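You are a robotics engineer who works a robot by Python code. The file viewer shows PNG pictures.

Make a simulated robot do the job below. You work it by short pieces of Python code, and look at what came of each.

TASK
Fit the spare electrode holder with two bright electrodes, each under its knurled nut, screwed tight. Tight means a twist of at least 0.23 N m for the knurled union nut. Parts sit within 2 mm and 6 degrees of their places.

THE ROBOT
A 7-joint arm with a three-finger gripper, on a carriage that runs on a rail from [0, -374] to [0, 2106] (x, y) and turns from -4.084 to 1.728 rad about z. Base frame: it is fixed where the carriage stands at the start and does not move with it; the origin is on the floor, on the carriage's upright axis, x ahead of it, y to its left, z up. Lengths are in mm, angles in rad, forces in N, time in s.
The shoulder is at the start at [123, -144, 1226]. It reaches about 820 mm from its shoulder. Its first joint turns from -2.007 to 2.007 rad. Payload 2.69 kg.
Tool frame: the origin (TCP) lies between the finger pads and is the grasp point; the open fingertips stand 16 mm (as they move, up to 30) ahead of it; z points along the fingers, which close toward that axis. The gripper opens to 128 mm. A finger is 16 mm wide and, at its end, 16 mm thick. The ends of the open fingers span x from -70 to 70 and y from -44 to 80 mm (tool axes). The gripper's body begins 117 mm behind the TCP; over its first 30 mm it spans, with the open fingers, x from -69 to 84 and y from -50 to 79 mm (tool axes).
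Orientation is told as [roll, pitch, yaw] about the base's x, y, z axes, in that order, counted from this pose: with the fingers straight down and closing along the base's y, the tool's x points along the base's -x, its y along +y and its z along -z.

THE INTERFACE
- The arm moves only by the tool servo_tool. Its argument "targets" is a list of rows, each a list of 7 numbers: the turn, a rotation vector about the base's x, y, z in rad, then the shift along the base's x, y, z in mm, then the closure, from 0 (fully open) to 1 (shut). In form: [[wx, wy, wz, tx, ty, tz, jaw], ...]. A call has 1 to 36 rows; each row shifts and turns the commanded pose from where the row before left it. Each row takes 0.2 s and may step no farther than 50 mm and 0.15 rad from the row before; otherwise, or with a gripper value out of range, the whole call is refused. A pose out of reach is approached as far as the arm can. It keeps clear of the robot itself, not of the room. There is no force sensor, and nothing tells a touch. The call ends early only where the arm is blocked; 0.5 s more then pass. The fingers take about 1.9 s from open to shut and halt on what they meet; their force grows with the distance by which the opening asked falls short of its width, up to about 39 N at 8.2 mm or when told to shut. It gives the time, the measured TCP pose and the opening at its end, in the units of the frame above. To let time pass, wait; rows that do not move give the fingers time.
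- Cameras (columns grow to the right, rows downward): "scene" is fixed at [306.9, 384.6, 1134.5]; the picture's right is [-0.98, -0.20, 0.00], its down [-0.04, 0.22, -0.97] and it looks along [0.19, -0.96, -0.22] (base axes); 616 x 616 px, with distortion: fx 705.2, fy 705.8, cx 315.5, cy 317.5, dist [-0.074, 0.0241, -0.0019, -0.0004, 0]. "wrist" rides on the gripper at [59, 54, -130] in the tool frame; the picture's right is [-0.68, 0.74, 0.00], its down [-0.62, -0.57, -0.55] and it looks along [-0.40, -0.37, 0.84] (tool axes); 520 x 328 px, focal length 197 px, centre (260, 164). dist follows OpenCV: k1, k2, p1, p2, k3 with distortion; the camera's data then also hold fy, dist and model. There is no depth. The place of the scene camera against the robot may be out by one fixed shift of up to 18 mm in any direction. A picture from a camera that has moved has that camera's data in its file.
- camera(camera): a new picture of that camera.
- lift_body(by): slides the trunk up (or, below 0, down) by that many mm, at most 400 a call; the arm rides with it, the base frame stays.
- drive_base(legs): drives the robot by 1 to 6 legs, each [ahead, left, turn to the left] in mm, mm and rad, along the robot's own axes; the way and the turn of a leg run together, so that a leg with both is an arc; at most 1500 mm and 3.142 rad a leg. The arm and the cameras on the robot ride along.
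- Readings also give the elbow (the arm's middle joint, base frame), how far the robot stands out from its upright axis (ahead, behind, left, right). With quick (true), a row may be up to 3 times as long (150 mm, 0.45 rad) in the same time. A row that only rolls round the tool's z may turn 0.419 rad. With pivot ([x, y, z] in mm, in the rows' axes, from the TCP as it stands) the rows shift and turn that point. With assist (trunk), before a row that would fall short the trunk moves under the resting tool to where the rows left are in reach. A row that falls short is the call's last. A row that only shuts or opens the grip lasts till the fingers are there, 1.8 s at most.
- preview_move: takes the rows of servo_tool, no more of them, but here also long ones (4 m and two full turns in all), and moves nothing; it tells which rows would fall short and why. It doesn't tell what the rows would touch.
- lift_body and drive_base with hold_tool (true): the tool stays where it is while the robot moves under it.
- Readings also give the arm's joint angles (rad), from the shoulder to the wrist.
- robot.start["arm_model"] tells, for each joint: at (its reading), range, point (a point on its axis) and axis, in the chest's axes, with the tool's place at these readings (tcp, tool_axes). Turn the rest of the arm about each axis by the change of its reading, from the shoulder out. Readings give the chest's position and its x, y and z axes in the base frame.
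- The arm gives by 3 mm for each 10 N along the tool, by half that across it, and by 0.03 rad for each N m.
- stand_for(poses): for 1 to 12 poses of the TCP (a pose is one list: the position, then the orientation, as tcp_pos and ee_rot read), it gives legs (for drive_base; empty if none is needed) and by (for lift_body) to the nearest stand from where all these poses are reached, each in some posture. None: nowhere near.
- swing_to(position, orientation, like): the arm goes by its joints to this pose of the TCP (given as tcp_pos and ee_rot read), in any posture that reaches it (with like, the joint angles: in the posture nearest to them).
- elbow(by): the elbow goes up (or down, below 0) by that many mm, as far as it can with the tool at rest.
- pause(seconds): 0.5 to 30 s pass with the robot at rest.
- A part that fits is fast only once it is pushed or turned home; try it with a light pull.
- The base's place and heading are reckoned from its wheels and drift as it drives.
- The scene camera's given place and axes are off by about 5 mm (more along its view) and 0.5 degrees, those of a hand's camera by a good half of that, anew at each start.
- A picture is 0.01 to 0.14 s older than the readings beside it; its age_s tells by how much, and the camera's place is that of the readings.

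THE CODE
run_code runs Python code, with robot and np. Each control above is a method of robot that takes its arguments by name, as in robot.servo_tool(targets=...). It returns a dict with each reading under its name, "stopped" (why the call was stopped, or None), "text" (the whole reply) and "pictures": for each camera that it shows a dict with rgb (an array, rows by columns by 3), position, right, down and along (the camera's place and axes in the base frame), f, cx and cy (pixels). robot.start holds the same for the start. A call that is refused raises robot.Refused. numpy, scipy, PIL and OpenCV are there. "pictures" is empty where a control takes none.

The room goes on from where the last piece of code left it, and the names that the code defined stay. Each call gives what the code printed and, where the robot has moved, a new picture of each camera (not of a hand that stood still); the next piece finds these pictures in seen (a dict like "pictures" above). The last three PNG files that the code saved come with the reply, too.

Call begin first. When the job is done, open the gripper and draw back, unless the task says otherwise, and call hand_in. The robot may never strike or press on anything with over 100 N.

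Request:
begin()

```text
The code runs in /workdir/runs/start0.
clock: 0.0
tcp_pos: [294.0, -462.4, 1057.2]
ee_rot: [0.001, 0.0, 0.0]
finger_gap: 128.1
joint angles: [1.161, -0.082, 0.518, 1.845, -0.239, 0.908, -1.318]
elbow: [205.7, -296.2, 1478.3]
trunk travel left (down, up): [-863.0, 127.0]
robot x, y, heading: [0.0, -0.5, 0.004]
stands out: [374.0, 218.0, 2317.0, 584.0]
chest position: [-0.6, 0.1, 1246.0]
chest axes: [[1.0, 0.0, 0.0], [0.0, 1.0, 0.0], [0.0, 0.0, 1.0]]
at 0 s; pictures: scene, wrist
```

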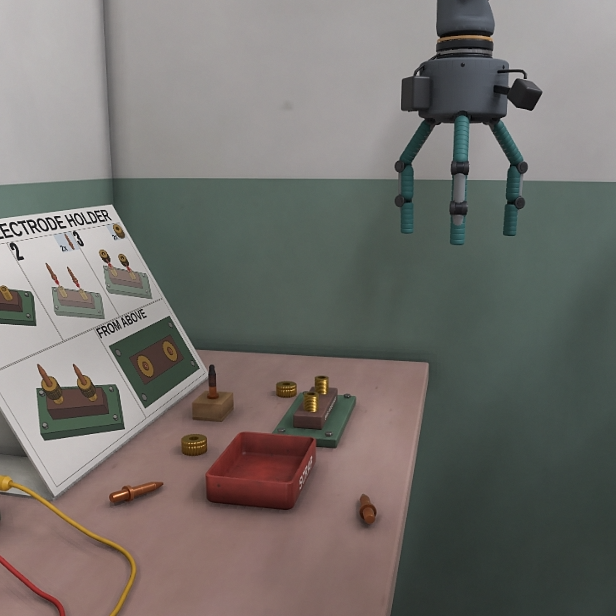

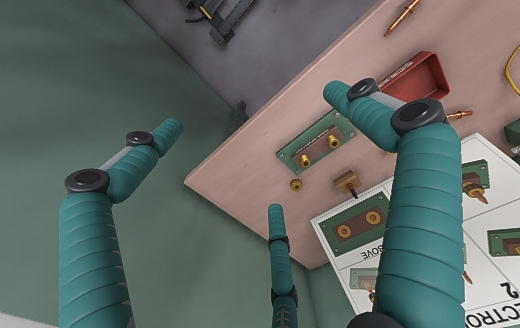

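```python
from PIL import Image
import cv2, json
s=robot.start
print({k:v for k,v in s.items() if k!='pictures'})
for n,p in s['pictures'].items():
    print(n,{k:v for k,v in p.items() if k!='rgb'})
def up(p,name,box=None,k=3):
    im=Image.fromarray(p['rgb'] if isinstance(p,dict) else p)
    if box: im=im.crop(box)
    im=im.resize((int(im.width*k),int(im.height*k)),Image.BICUBIC); im.save(name)
up(s['pictures']['scene'],'a.png',(0,190,230,500),4)
up(s['pictures']['scene'],'b.png',(90,340,440,560),4)
up(s['pictures']['wrist'],'c.png',(250,0,520,328),4)
```

```text
{'stopped': None, 'text': 'clock: 0.0\ntcp_pos: [294.0, -462.4, 1057.2]\nee_rot: [0.001, 0.0, 0.0]\nfinger_gap: 128.1\njoint angles: [1.161, -0.082, 0.518, 1.845, -0.239, 0.908, -1.318]\nelbow: [205.7, -296.2, 1478.3]\ntrunk travel left (down, up): [-863.0, 127.0]\nrobot x, y, heading: [0.0, -0.5, 0.004]\nstands out: [374.0, 218.0, 2317.0, 584.0]\nchest position: [-0.6, 0.1, 1246.0]\nchest axes: [[1.0, 0.0, 0.0], [0.0, 1.0, 0.0], [0.0, 0.0, 1.0]]', 'clock': 0.0, 'tcp_pos': [294.0, -462.4, 1057.2], 'ee_rot': [0.001, 0.0, 0.0], 'finger_gap': 128.1, 'joint angles': [1.161, -0.082, 0.518, 1.845, -0.239, 0.908, -1.318], 'elbow': [205.7, -296.2, 1478.3], 'trunk travel left (down, up)': [-863.0, 127.0], 'robot x, y, heading': [0.0, -0.5, 0.004], 'stands out': [374.0, 218.0, 2317.0, 584.0], 'chest position': [-0.6, 0.1, 1246.0], 'chest axes': [[1.0, 0.0, 0.0], [0.0, 1.0, 0.0], [0.0, 0.0, 1.0]], 'arm_model': {'at': [1.15995, -0.08221, 0.51749, 1.84464, -0.23946, 0.90827, -1.31737], 'range': [[-1.95477, 1.95477], [-2.35619, 2.35619], [-0.31416, 2.70526], [0.03491, 2.56563], [-2.86234, 2.86234], [-2.86234, 2.86234], [-3.00197, 3.00197]], 'point': [[60.0, 0.0, -100.0], [122.7, -143.9, -20.0], [122.7, -143.9, 0.0], [204.4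, -296.0, 232.2], [241.0, -364.2, 203.8], [293.7, -462.3, 91.1], [293.7, -462.3, 21.1]], 'axis': [[0.0, 0.0, -1.0], [0.0, 0.0, -1.0], [0.881, 0.4732, 0.0], [0.881, 0.4732, 0.0], [0.3325, -0.6191, -0.7114], [0.8383, 0.2171, -0.5002], [0.0, 0.0, -1.0]], 'slides': [False, False, False, False, False, False, False], 'tcp': [293.7, -462.3, -188.9], 'tool_axes': [[-1.0, 0.0001, 0.0], [0.0001, 1.0, 0.0], [0.0, 0.0, -1.0]]}}
scene {'position': array([ 306.9,  384.6, 1134.5]), 'right': array([-0.9805, -0.1964,  0.    ]), 'down': array([-0.0441,  0.2201, -0.9745]), 'along': array([ 0.1914, -0.9555, -0.2245]), 'f': 705.2, 'cx': 315.5, 'cy': 317.5, 'fy': 705.8, 'dist': array([-0.074 ,  0.0241, -0.0019, -0.0004,  0.    ]), 'model': 'radial', 'age_s': 0.117}
wrist {'position': array([ 233.6, -409.6, 1187.5]), 'right': array([6.769e-01, 7.360e-01, 7.000e-04]), 'down': array([ 0.6158, -0.5668,  0.5472]), 'along': array([ 0.4032, -0.37  , -0.837 ]), 'f': 196.6, 'cx': 260.0, 'cy': 164.0, 'age_s': 0.103}
at 0 s; pictures: a.png, b.png, c.png
```

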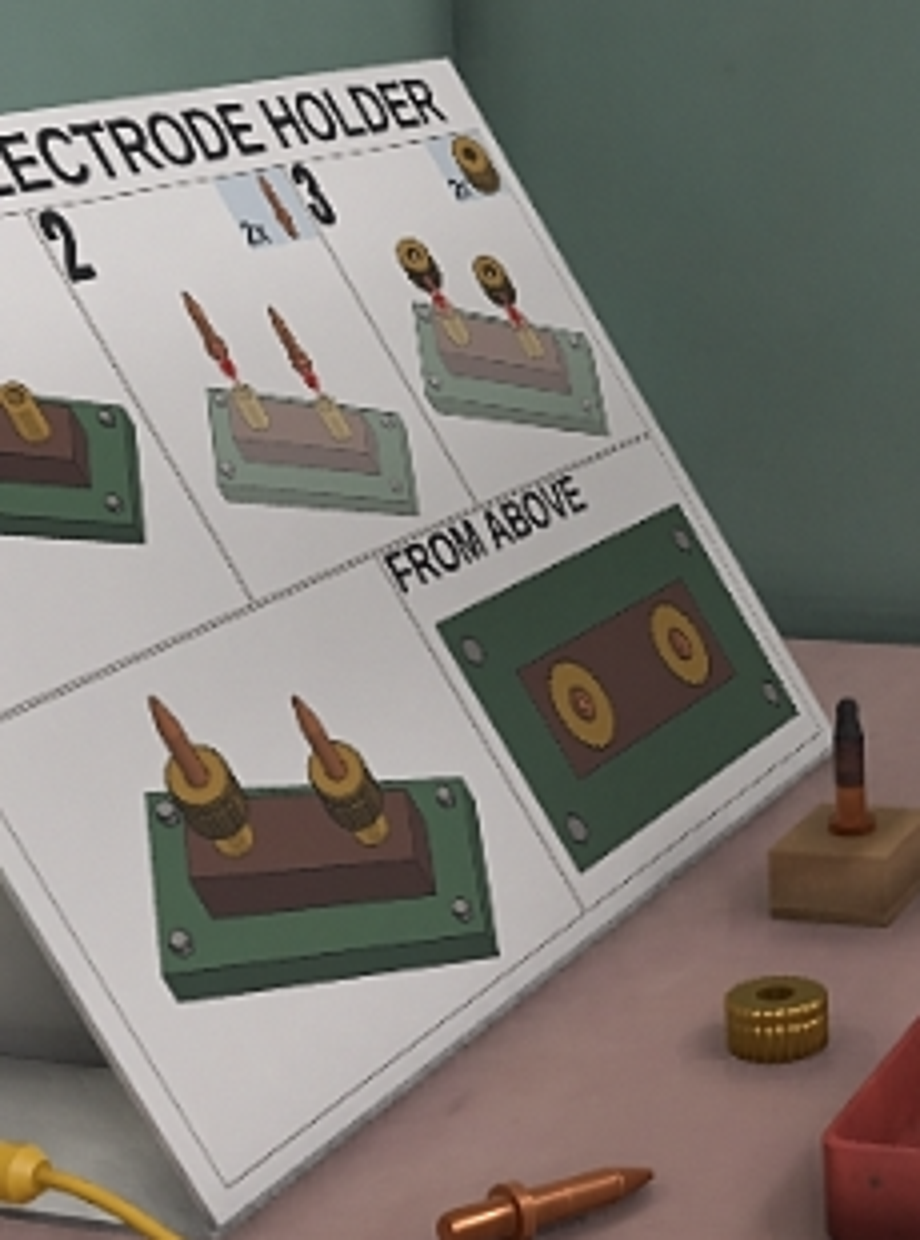

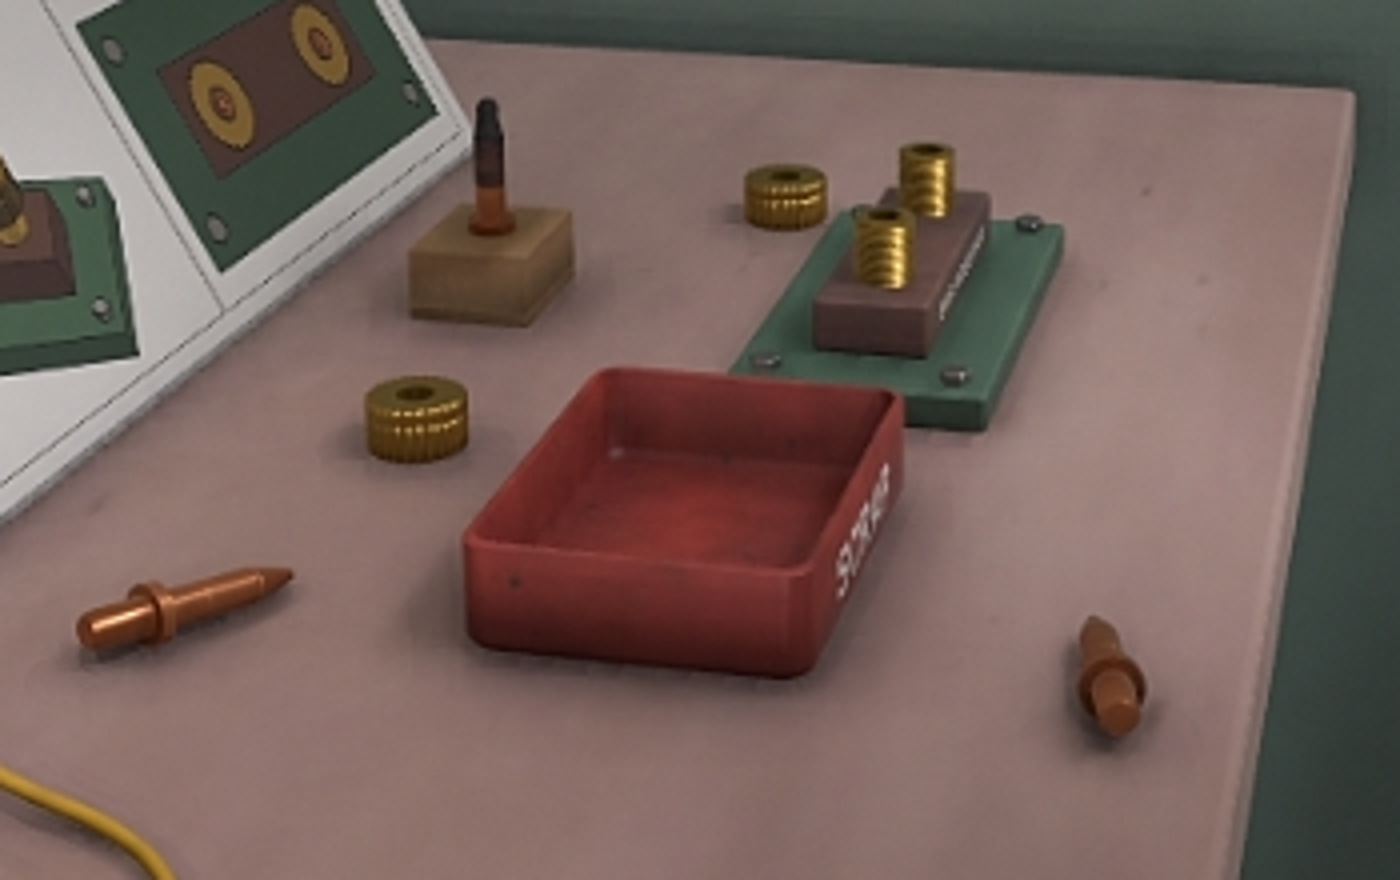

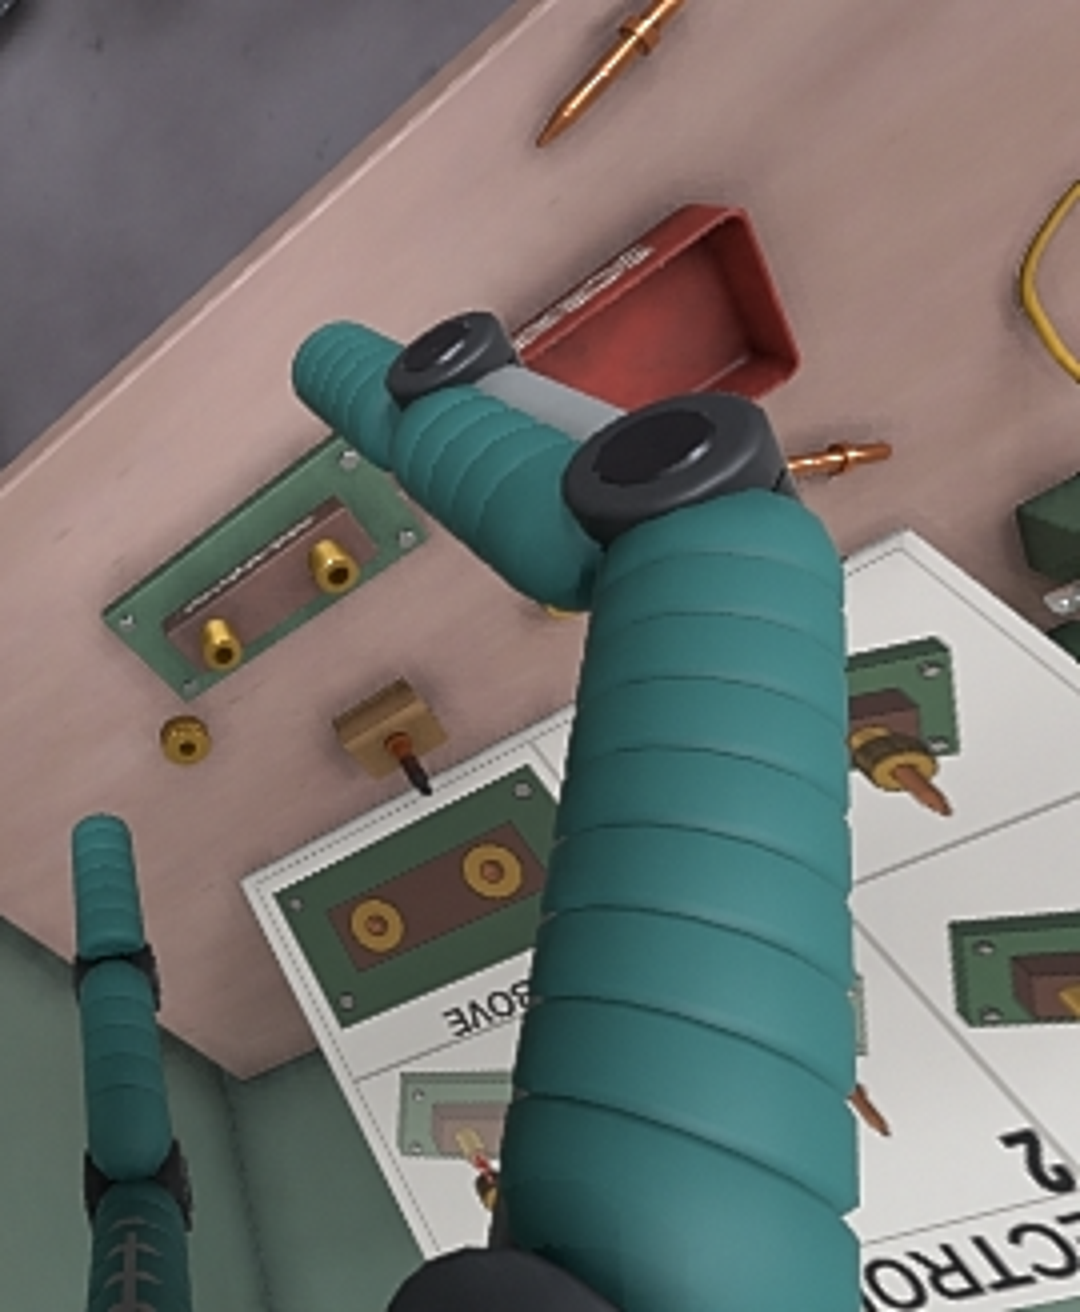

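```python
from scipy.spatial.transform import Rotation as Rot
np.set_printoptions(precision=3,suppress=True,linewidth=160)
def ray(p,u,v):
    fx=p['f']; fy=p.get('fy',fx)
    if 'dist' in p and p['dist'] is not None:
        K=np.array([[fx,0,p['cx']],[0,fy,p['cy']],[0,0,1.]])
        x,y=cv2.undistortPoints(np.array([[[u,v]]],float),K,np.array(p['dist'],float))[0,0]
    else: x,y=(u-p['cx'])/fx,(v-p['cy'])/fy
    d=x*np.array(p['right'])+y*np.array(p['down'])+np.array(p['along'])
    return np.array(p['position'],float),d/np.linalg.norm(d)
def proj(p,X):
    X=np.atleast_2d(np.array(X,float))-p['position']
    c=np.stack([X@p['right'],X@p['down'],X@p['along']],1)
    fx=p['f']; fy=p.get('fy',fx)
    K=np.array([[fx,0,p['cx']],[0,fy,p['cy']],[0,0,1.]])
    d=np.array(p.get('dist',np.zeros(5)),float)
    return cv2.projectPoints(c,np.zeros(3),np.zeros(3),K,d)[0][:,0]
def tri(obs):
    A=np.zeros((3,3));b=np.zeros(3);rs=[]
    for p,u,v in obs:
        o,d=ray(p,u,v);M=np.eye(3)-np.outer(d,d);A+=M;b+=M@o;rs.append((o,M))
    X=np.linalg.solve(A,b)
    return X,[round(float(np.linalg.norm(M@(X-o))),1) for o,M in rs]
def onz(p,u,v,z):
    o,d=ray(p,u,v);return o+d*(z-o[2])/d[2]
S0=s['pictures']['scene'];W0=s['pictures']['wrist']
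b=lambda x,y:(90+x/4,340+y/4)
c=lambda x,y:(250+x/4,y/4)
for n,bs,cs in [('stud far',(927,150),(222,656)),('stud near',(884,215),(339,574)),('nut far',(786,176),(186,747)),('tipA',(1093,617),(539,146)),('burnt',(487,99),(428,792)),('plate c',(1063,227),(103,612)),('bolt',(1029,222),(127,621)),('bolt2',(955,374),(349,458)),('bolt3',(766,359),(407,538)),('endB',(88,632),(890,451)),('collarB',(152,610),(838,459)),('collarA',(1112,686),(638,35))]:
    print(n,tri([(S0,*b(*bs)),(W0,*c(*cs))]))
print(tri([(S0,428,362.5),(W0,184,182)]))
```

```text
stud far (array([ 469.709, -492.362,  844.194]), [5.3, 5.3])
stud near (array([ 469.146, -421.757,  845.203]), [6.0, 6.0])
nut far (array([ 533.873, -557.107,  809.475]), [5.5, 5.5])
tipA (array([ 380.83 , -258.502,  801.277]), [6.4, 6.4])
burnt (array([ 610.363, -455.99 ,  863.22 ]), [5.3, 5.3])
plate c (array([ 427.733, -533.871,  805.453]), [7.1, 7.1])
bolt (array([ 439.03 , -526.457,  809.154]), [6.6, 6.6])
bolt2 (array([ 439.708, -385.66 ,  810.098]), [6.2, 6.2])
bolt3 (array([ 498.087, -385.485,  809.989]), [5.8, 5.8])
endB (array([ 618.903, -185.108,  807.811]), [5.2, 5.2])
collarB (array([ 610.179, -203.357,  804.868]), [6.3, 6.3])
collarA (array([ 370.576, -216.945,  805.273]), [6.6, 6.6])
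(array([ 338.722, -764.795,  793.778]), [6.0, 6.0])
at 0 s; pictures: none, as the robot has not moved
```

```python
R0=np.diag([-1.,1,-1])
def R_of(e): return Rot.from_euler('xyz',e).as_matrix()@R0
def e_of(R): return Rot.from_matrix(R@R0.T).as_euler('xyz')
class St: pass
st=St(); st.p=np.array(s['tcp_pos']); st.R=R_of(s['ee_rot']); st.jaw=0.; st.last=s
st.cp=st.p.copy(); st.cR=R_of([0,0,0])
def upd(r):
    st.last=r; st.p=np.array(r['tcp_pos']); st.R=R_of(r['ee_rot'])
def show(r=None):
    r=r or st.last
    print('t',r['clock'],'p',r['tcp_pos'],'e',r['ee_rot'],'gap',r['finger_gap'],'q',r['joint angles'],'elb',r['elbow'],'stop',r['stopped'])
def mkrows(p,R,jaw,step=40,rstep=0.13,p0=None,Rs=None):
    p0=st.cp if p0 is None else p0; Rs=st.cR if Rs is None else Rs
    dp=np.array(p,float)-p0; w=Rot.from_matrix(R@Rs.T).as_rotvec()
    n=max(1,int(np.ceil(np.linalg.norm(dp)/step)),int(np.ceil(np.linalg.norm(w)/rstep)))
    return [list(w/n)+list(dp/n)+[jaw] for i in range(n)]
def send(rows,**kw):
    for i in range(0,len(rows),36):
        ch=[[float(x) for x in r] for r in rows[i:i+36]]
        r=robot.servo_tool(targets=ch,**kw); upd(r)
        for row in ch:
            st.cp=st.cp+np.array(row[3:6]); st.cR=Rot.from_rotvec(row[:3]).as_matrix()@st.cR; st.jaw=row[6]
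        if r['stopped']:
            print('STOPPED',r['text']); st.cp=st.p.copy(); st.cR=st.R.copy(); break
    return r
def go(p=None,R=None,jaw=None,step=40,rstep=0.13,**kw):
    p=st.cp if p is None else p; R=st.cR if R is None else R; jaw=st.jaw if jaw is None else jaw
    return send(mkrows(p,R,jaw,step,rstep),**kw)
def grip(j): return send([[0,0,0,0,0,0,j]])
def cam(n):
    r=robot.camera(camera=n); p=dict(r['pictures'][n]); p['tp']=st.p.copy(); p['tR']=st.R.copy(); return p
print(tri([(S0,208,374),(W0,310,220)]),tri([(S0,54,497),(W0,476,133)]))
r=go([430,-430,1000],R_of([0,0,0])); print(r['text']); print(r['pictures'].keys())
V={}
V['w1']=cam('wrist');V['s1']=cam('scene')
up(V['w1'],'a.png',k=3)
```

```text
(array([ 672.01 , -608.634,  798.521]), [6.4, 6.4]) (array([ 682.702, -185.632,  800.619]), [5.8, 5.8])
clock: 1.4
tcp_pos: [429.1, -430.2, 1000.8]
ee_rot: [0.001, 0.0, -0.001]
finger_gap: 128.1
joint angles: [0.946, -0.117, 0.778, 1.609, -0.232, 0.881, -1.058]
elbow: [305.7, -294.4, 1426.3]
joints allow a turn about the tool's z of: [4.363, -1.92]
trunk travel left (down, up): [-863.0, 127.0]
robot x, y, heading: [0.0, -0.5, 0.004]
stands out: [509.0, 219.0, 2317.0, 584.0]
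chest position: [-0.3, -0.8, 1245.8]
chest axes: [[1.0, -0.0001, 0.0006], [0.0001, 1.0, 0.0], [-0.0006, 0.0, 1.0]]
dict_keys([])
at 1 s; pictures: scene, wrist, a.png
```

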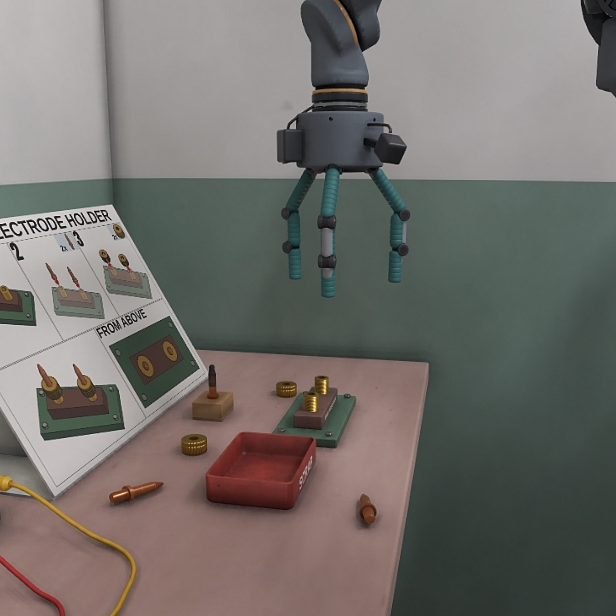

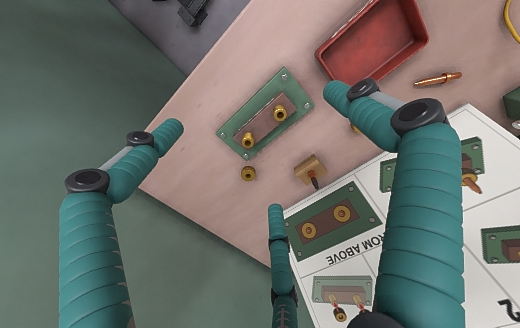

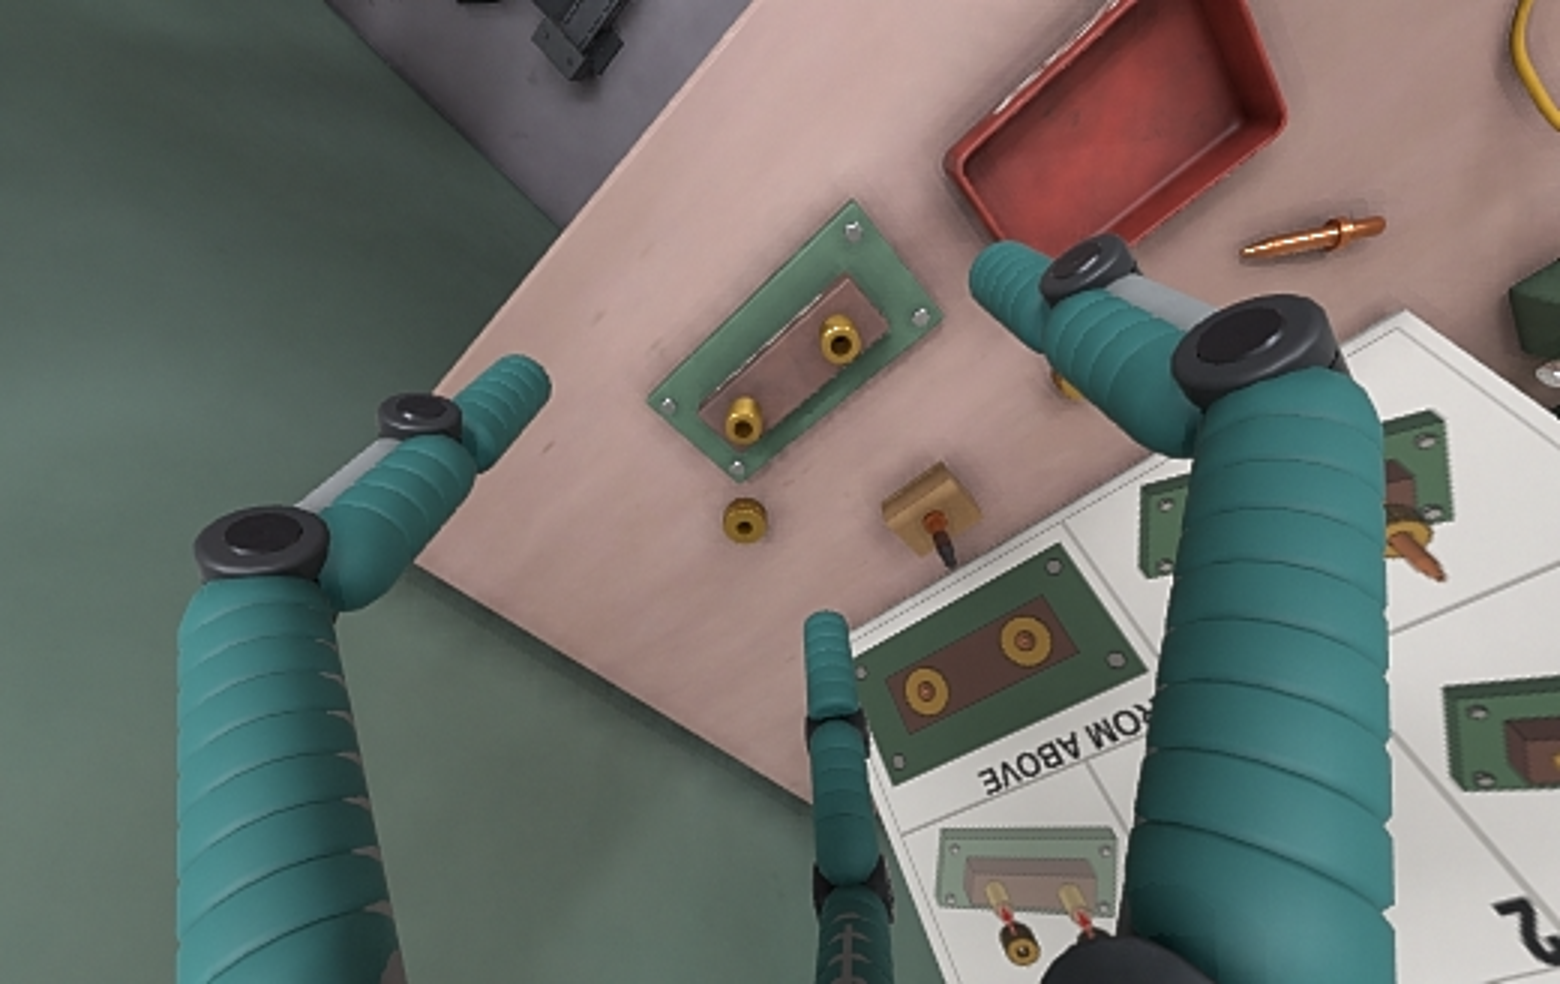

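```python
r=go([500,-170,1010]); show()
V['w2']=cam('wrist');V['s2']=cam('scene')
up(V['w2'],'a.png',k=3)
r=go([420,-200,950]); show()
V['w3']=cam('wrist');V['s3']=cam('scene')
up(V['w3'],'b.png',k=3)
```

```text
t 3.3 p [499.3, -170.3, 1009.9] e [-0.004, 0.0, 0.0] gap 128.1 q [0.545, -0.265, 0.525, 2.11, -0.157, 0.586, -0.422] elb [359.1, -131.4, 1476.2] stop None
t 4.5 p [419.1, -198.7, 951.1] e [0.0, -0.003, 0.0] gap 128.1 q [0.67, -0.262, 0.625, 2.409, -0.023, 0.126, -0.449] elb [362.2, -174.3, 1455.1] stop None
at 4 s; pictures: scene, wrist, a.png, b.png
```

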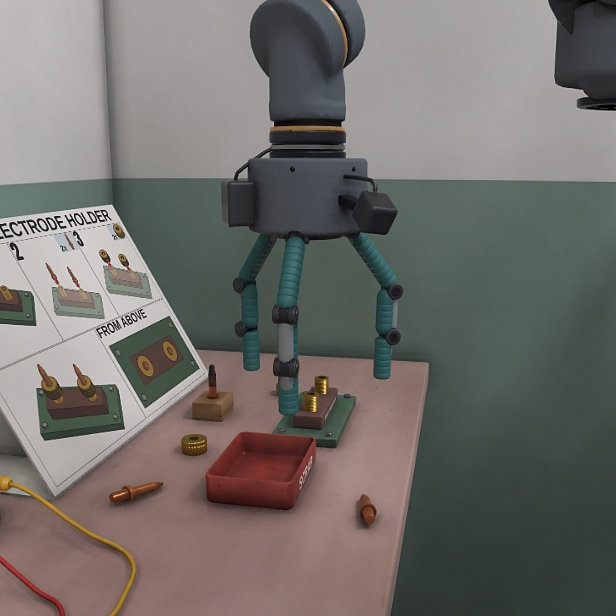

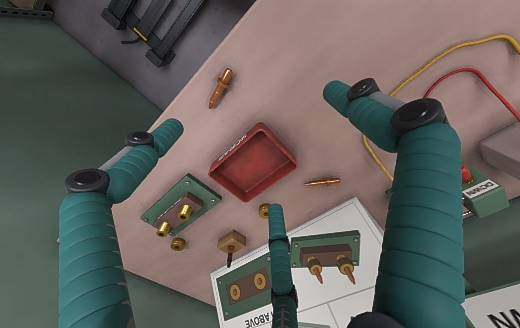

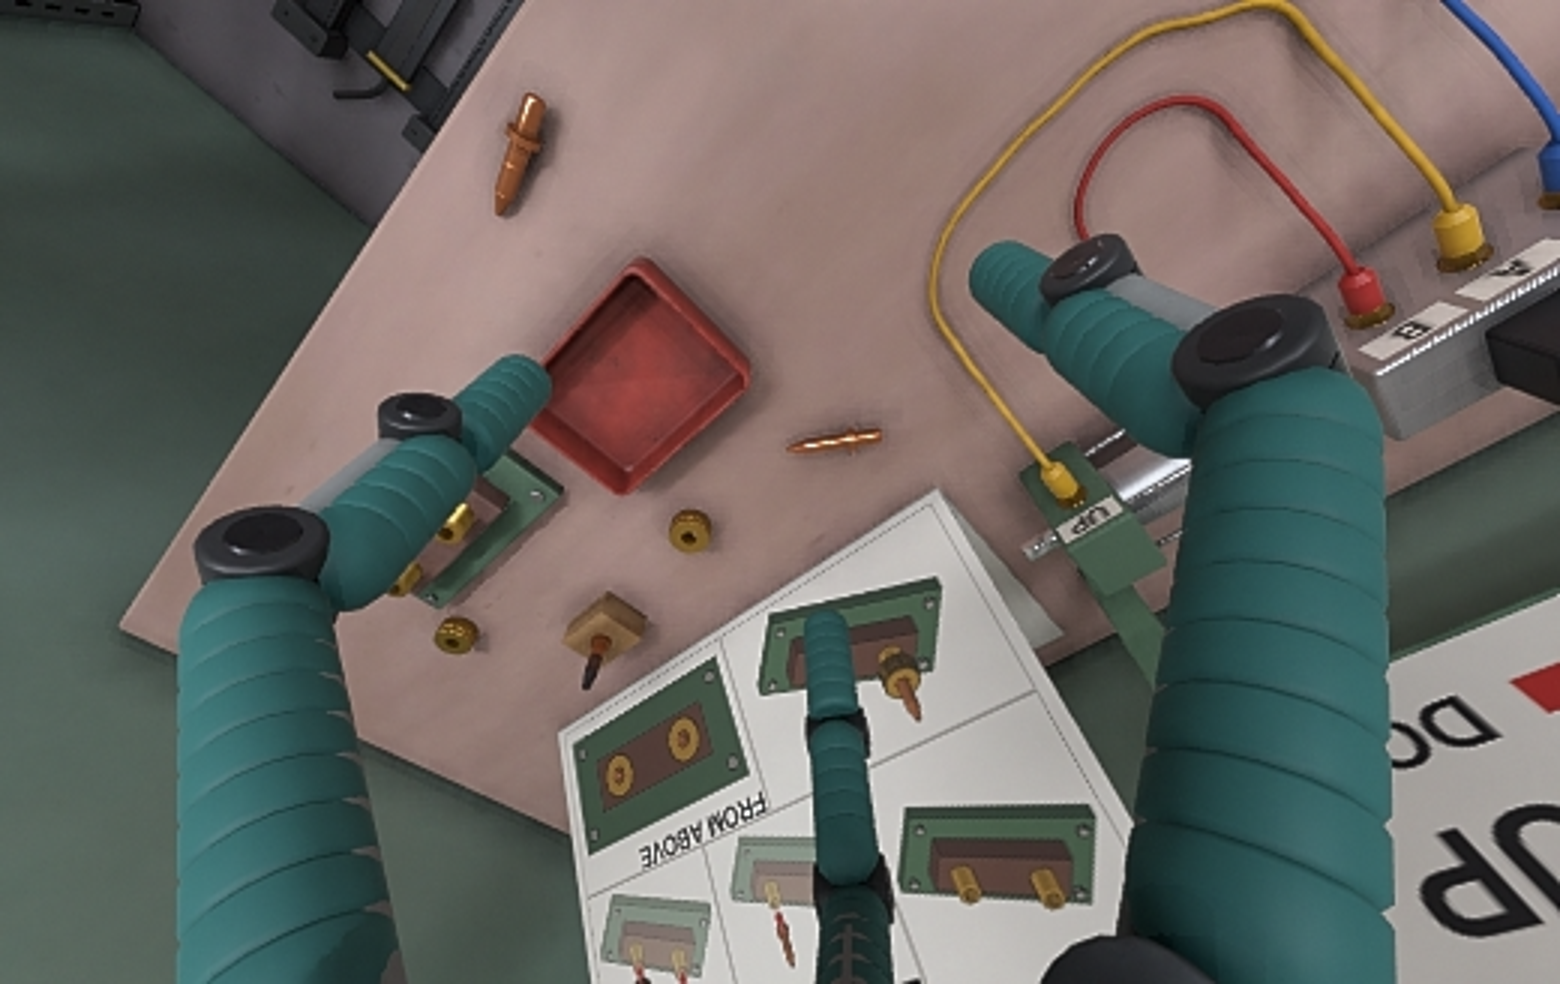

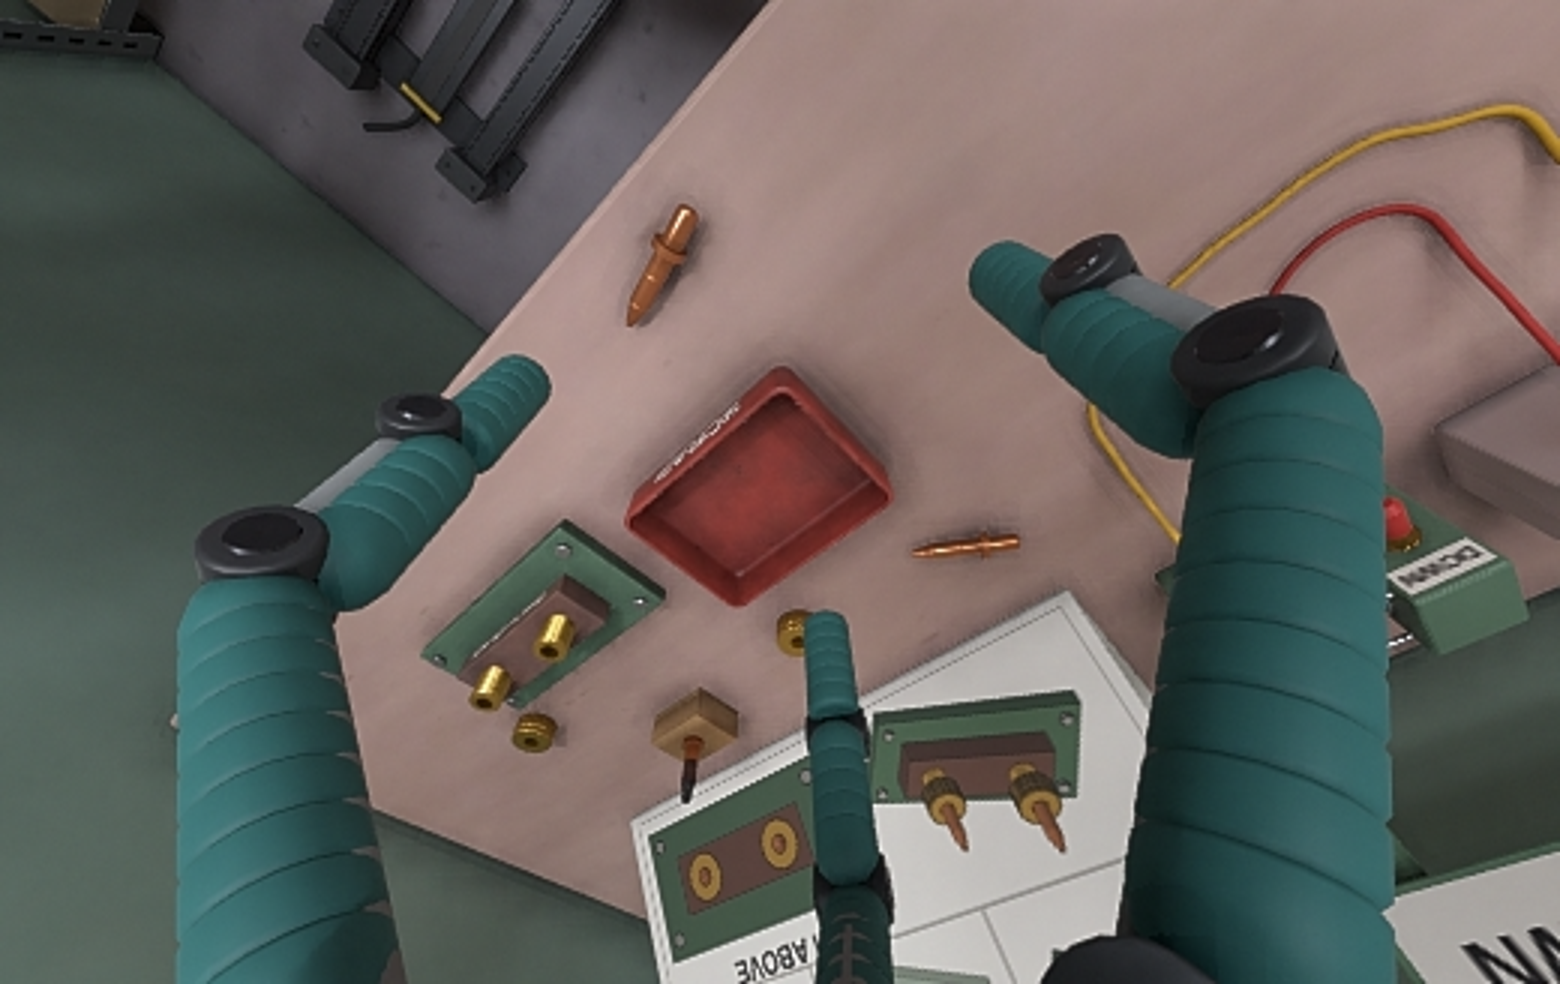

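```python
go([430,-200,980])
ims=[];G={}
for j in [0.4,0.6,0.75,0.85,0.92,1.0]:
    grip(j); robot.pause(seconds=0.5); r=go(); print(j,r['finger_gap'],r['tcp_pos'])
    G[j]=(cam('scene'),cam('wrist'))
a=np.vstack([np.hstack([G[j][0]['rgb'][180:400,200:380] for j in js]) for js in ([0.4,0.6,0.75],[0.85,0.92,1.0])])
up(a,'a.png',k=2.8)
a=np.vstack([np.hstack([G[j][1]['rgb'] for j in js]) for js in ([0.4,0.6],[0.75,0.85],[0.92,1.0])])
up(a,'b.png',k=1.4)
```

```text
0.4 77.2 [429.5, -200.0, 981.2]
0.6 51.0 [429.5, -200.0, 981.2]
0.75 31.9 [429.5, -200.0, 981.2]
0.85 19.1 [429.5, -200.0, 981.2]
0.92 10.0 [429.5, -200.0, 981.2]
1.0 2.5 [429.5, -200.0, 981.2]
at 15 s; pictures: scene, wrist, a.png, b.png
```

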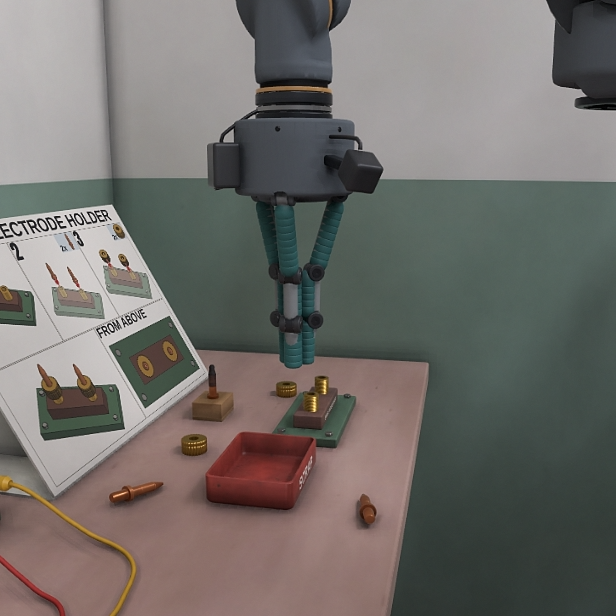

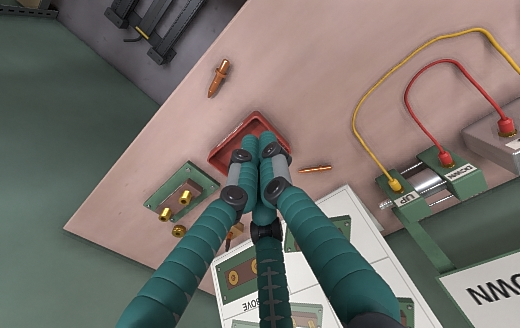

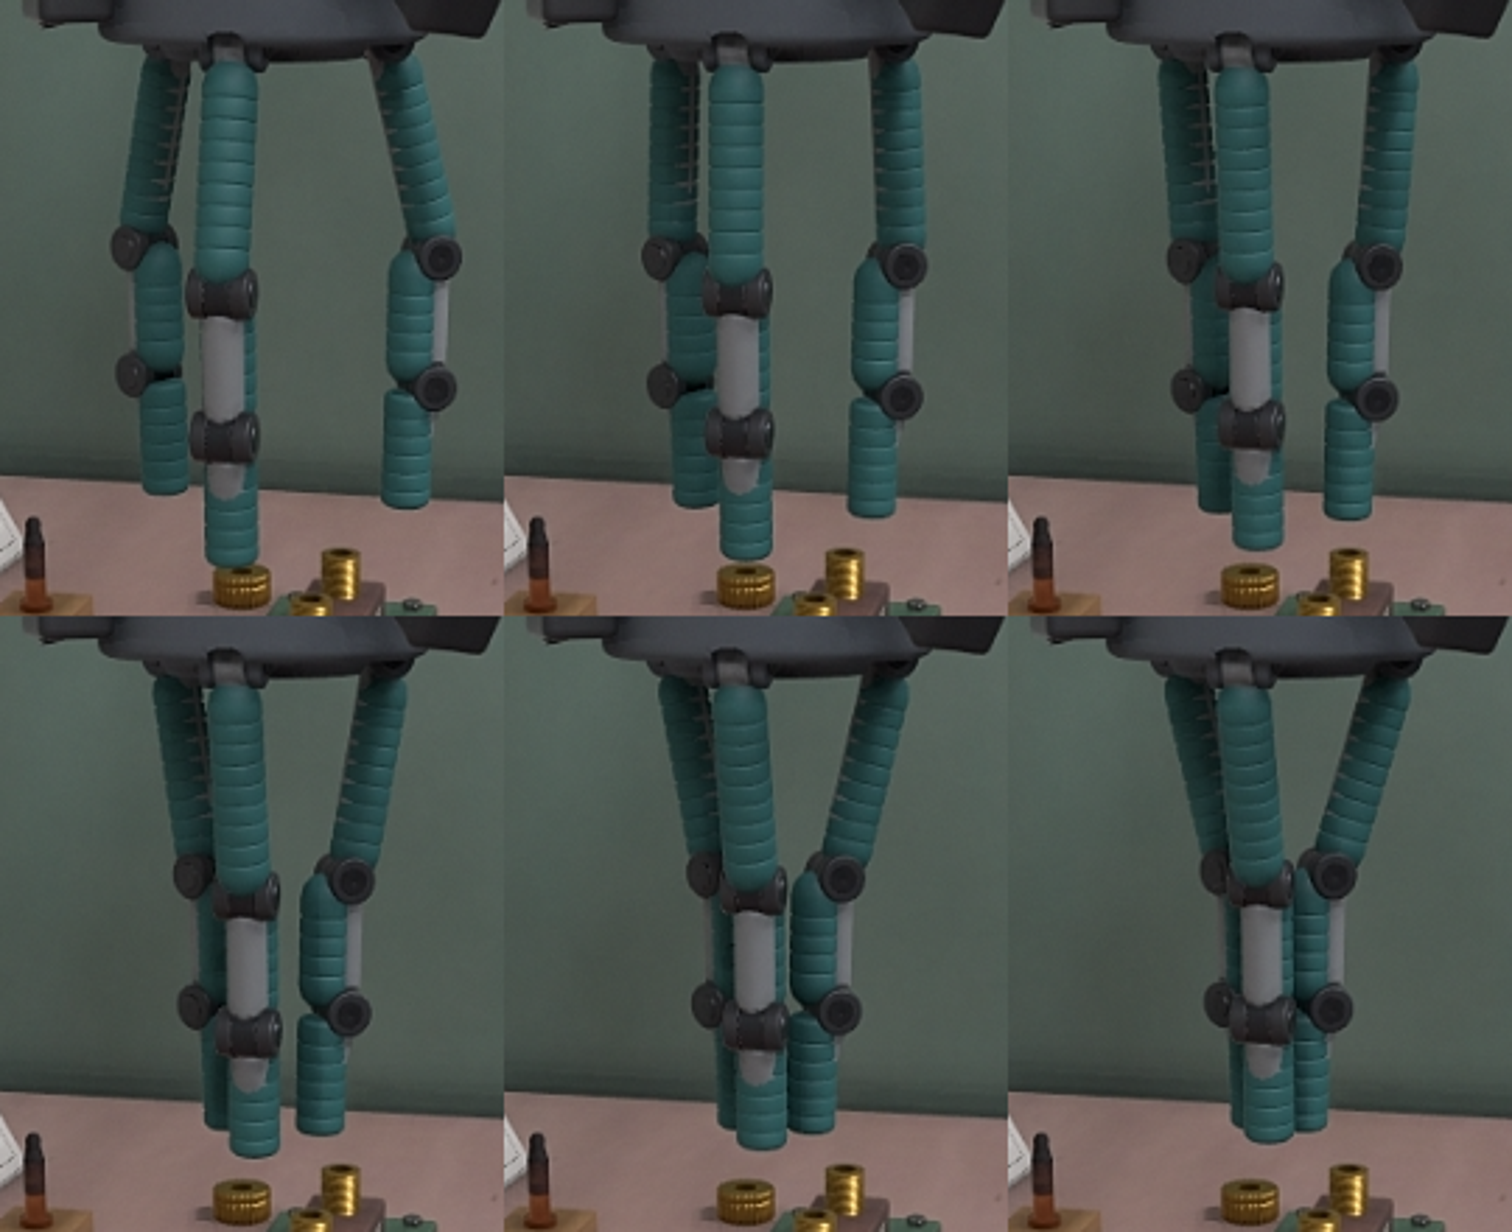

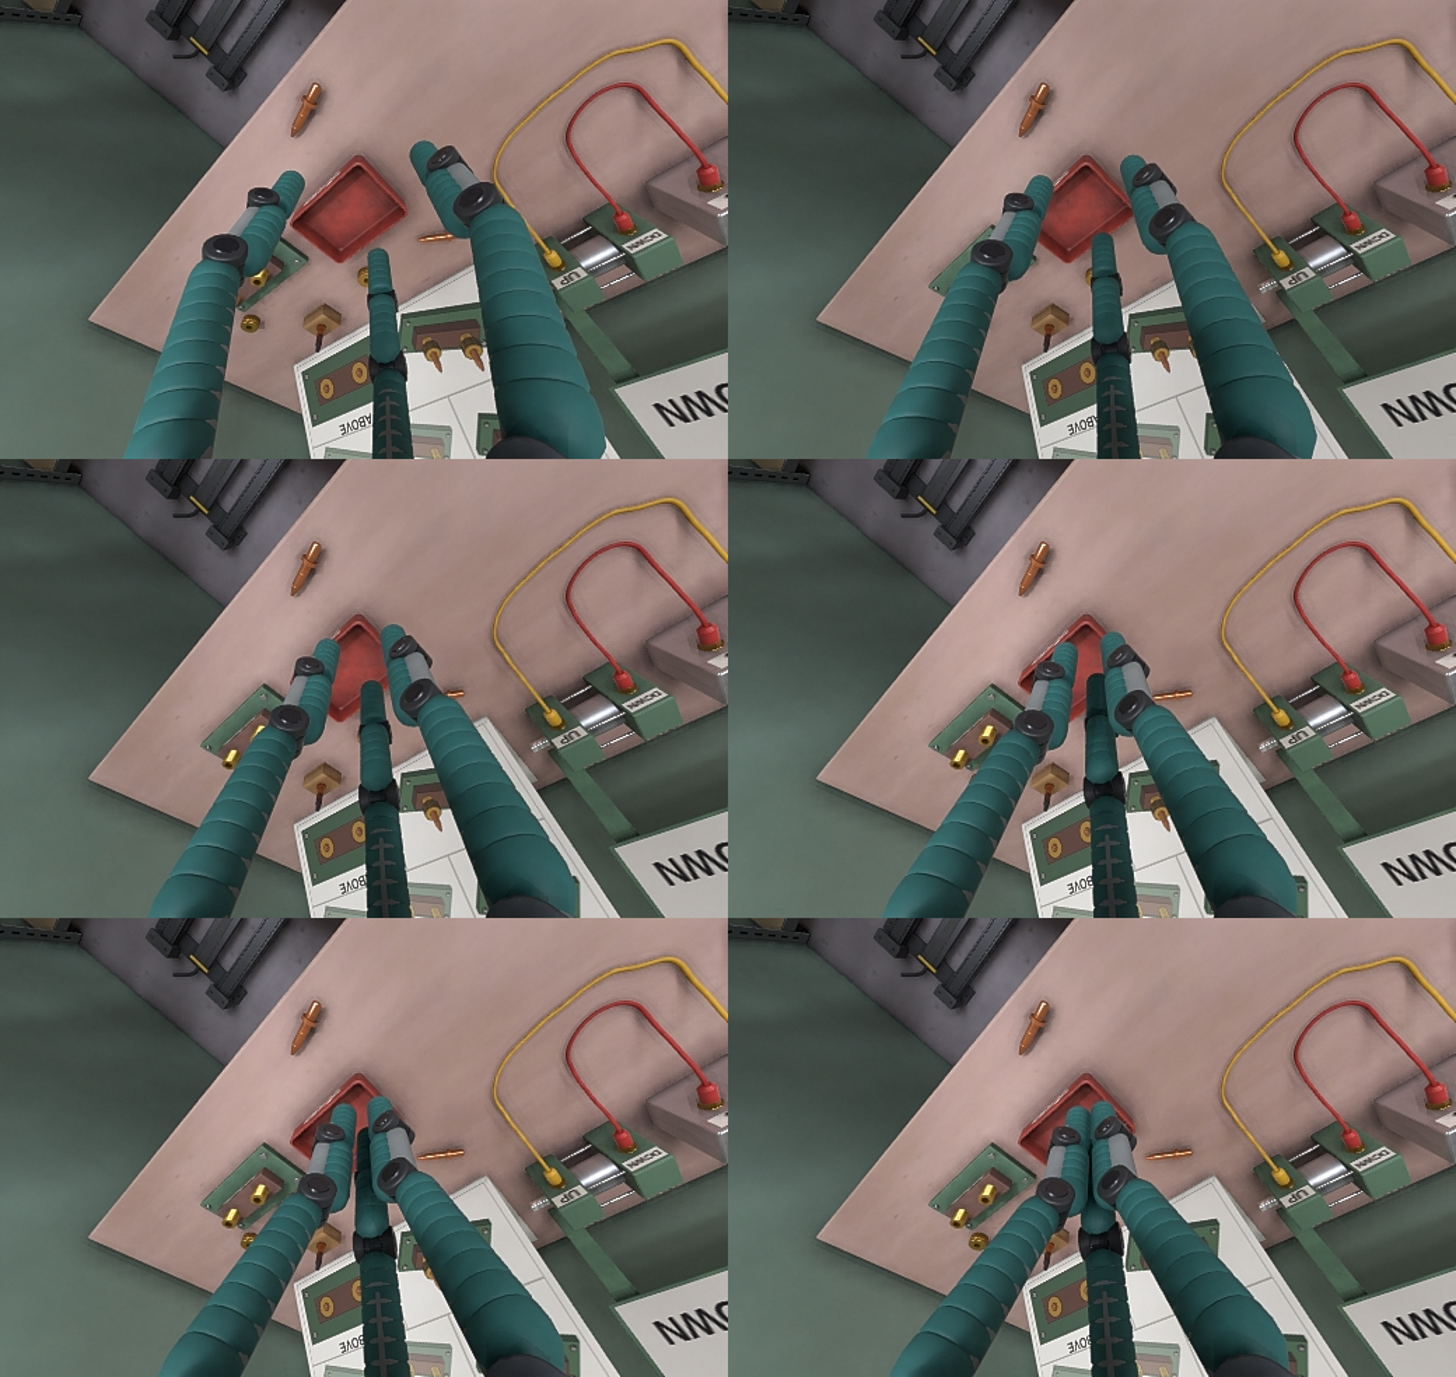

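```python
grip(0)
go([465,-450,960]);
C=[]
for p,yaw in [([470,-458,900],0),([470,-458,900],1.4),([470,-458,900],-1.2),([470,-458,900],-2.4),([470,-458,900],-3.6)]:
    go(p,R_of([0,0,yaw]),rstep=0.3) if len(C) else go(p,R_of([0,0,yaw]))
    robot.pause(seconds=0.5); go(); show()
    C.append((cam('scene'),cam('wrist')))
a=np.vstack([np.hstack([C[i][1]['rgb'][:,100:420] for i in js]) for js in ([0,1,2],[3,4,4])])
up(a,'a.png',k=1.6)
for c_ in C:
    w=c_[1]; print(w['tR'].T@(w['position']-w['tp']), w['tR'].T@w['right'], w['tR'].T@w['along'])
```

```text
t 20.2 p [469.8, -457.6, 898.0] e [0.0, 0.001, -0.001] gap 128.1 q [0.892, -0.068, 1.154, 1.265, -0.22, 0.841, -1.044] elb [348.1, -325.0, 1330.6] stop None
t 22.4 p [469.0, -457.5, 898.9] e [0.0, 0.004, 1.4] gap 128.1 q [1.021, -0.241, 1.161, 1.244, -0.227, 0.857, -2.405] elb [340.6, -329.0, 1327.0] stop None
t 25.4 p [469.3, -457.4, 899.1] e [0.001, 0.005, -1.2] gap 128.1 q [0.778, 0.086, 1.154, 1.257, -0.22, 0.852, 0.11] elb [352.1, -322.4, 1328.5] stop None
t 27.6 p [469.1, -456.6, 899.7] e [0.0, 0.002, -2.399] gap 128.1 q [0.614, 0.304, 1.166, 1.225, -0.227, 0.874, 1.248] elb [356.7, -310.3, 1326.9] stop None
t 29.8 p [469.3, -457.8, 899.6] e [0.002, 0.001, 2.687] gap 128.1 q [0.452, 0.517, 1.199, 1.147, -0.244, 0.927, 2.382] elb [360.0, -303.6, 1317.7] stop None
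[  59.784   53.54  -130.04 ] [-0.676  0.737 -0.001] [-0.405 -0.37   0.836]
[  60.119   54.869 -131.261] [-0.674  0.739 -0.002] [-0.407 -0.369  0.836]
[  58.462   55.114 -131.154] [-0.677  0.736 -0.003] [-0.406 -0.37   0.835]
[  58.916   55.736 -131.182] [-0.675  0.737  0.002] [-0.403 -0.371  0.836]
[  57.954   55.035 -130.832] [-0.676  0.737  0.001] [-0.403 -0.371  0.837]
at 30 s; pictures: scene, wrist, a.png
```

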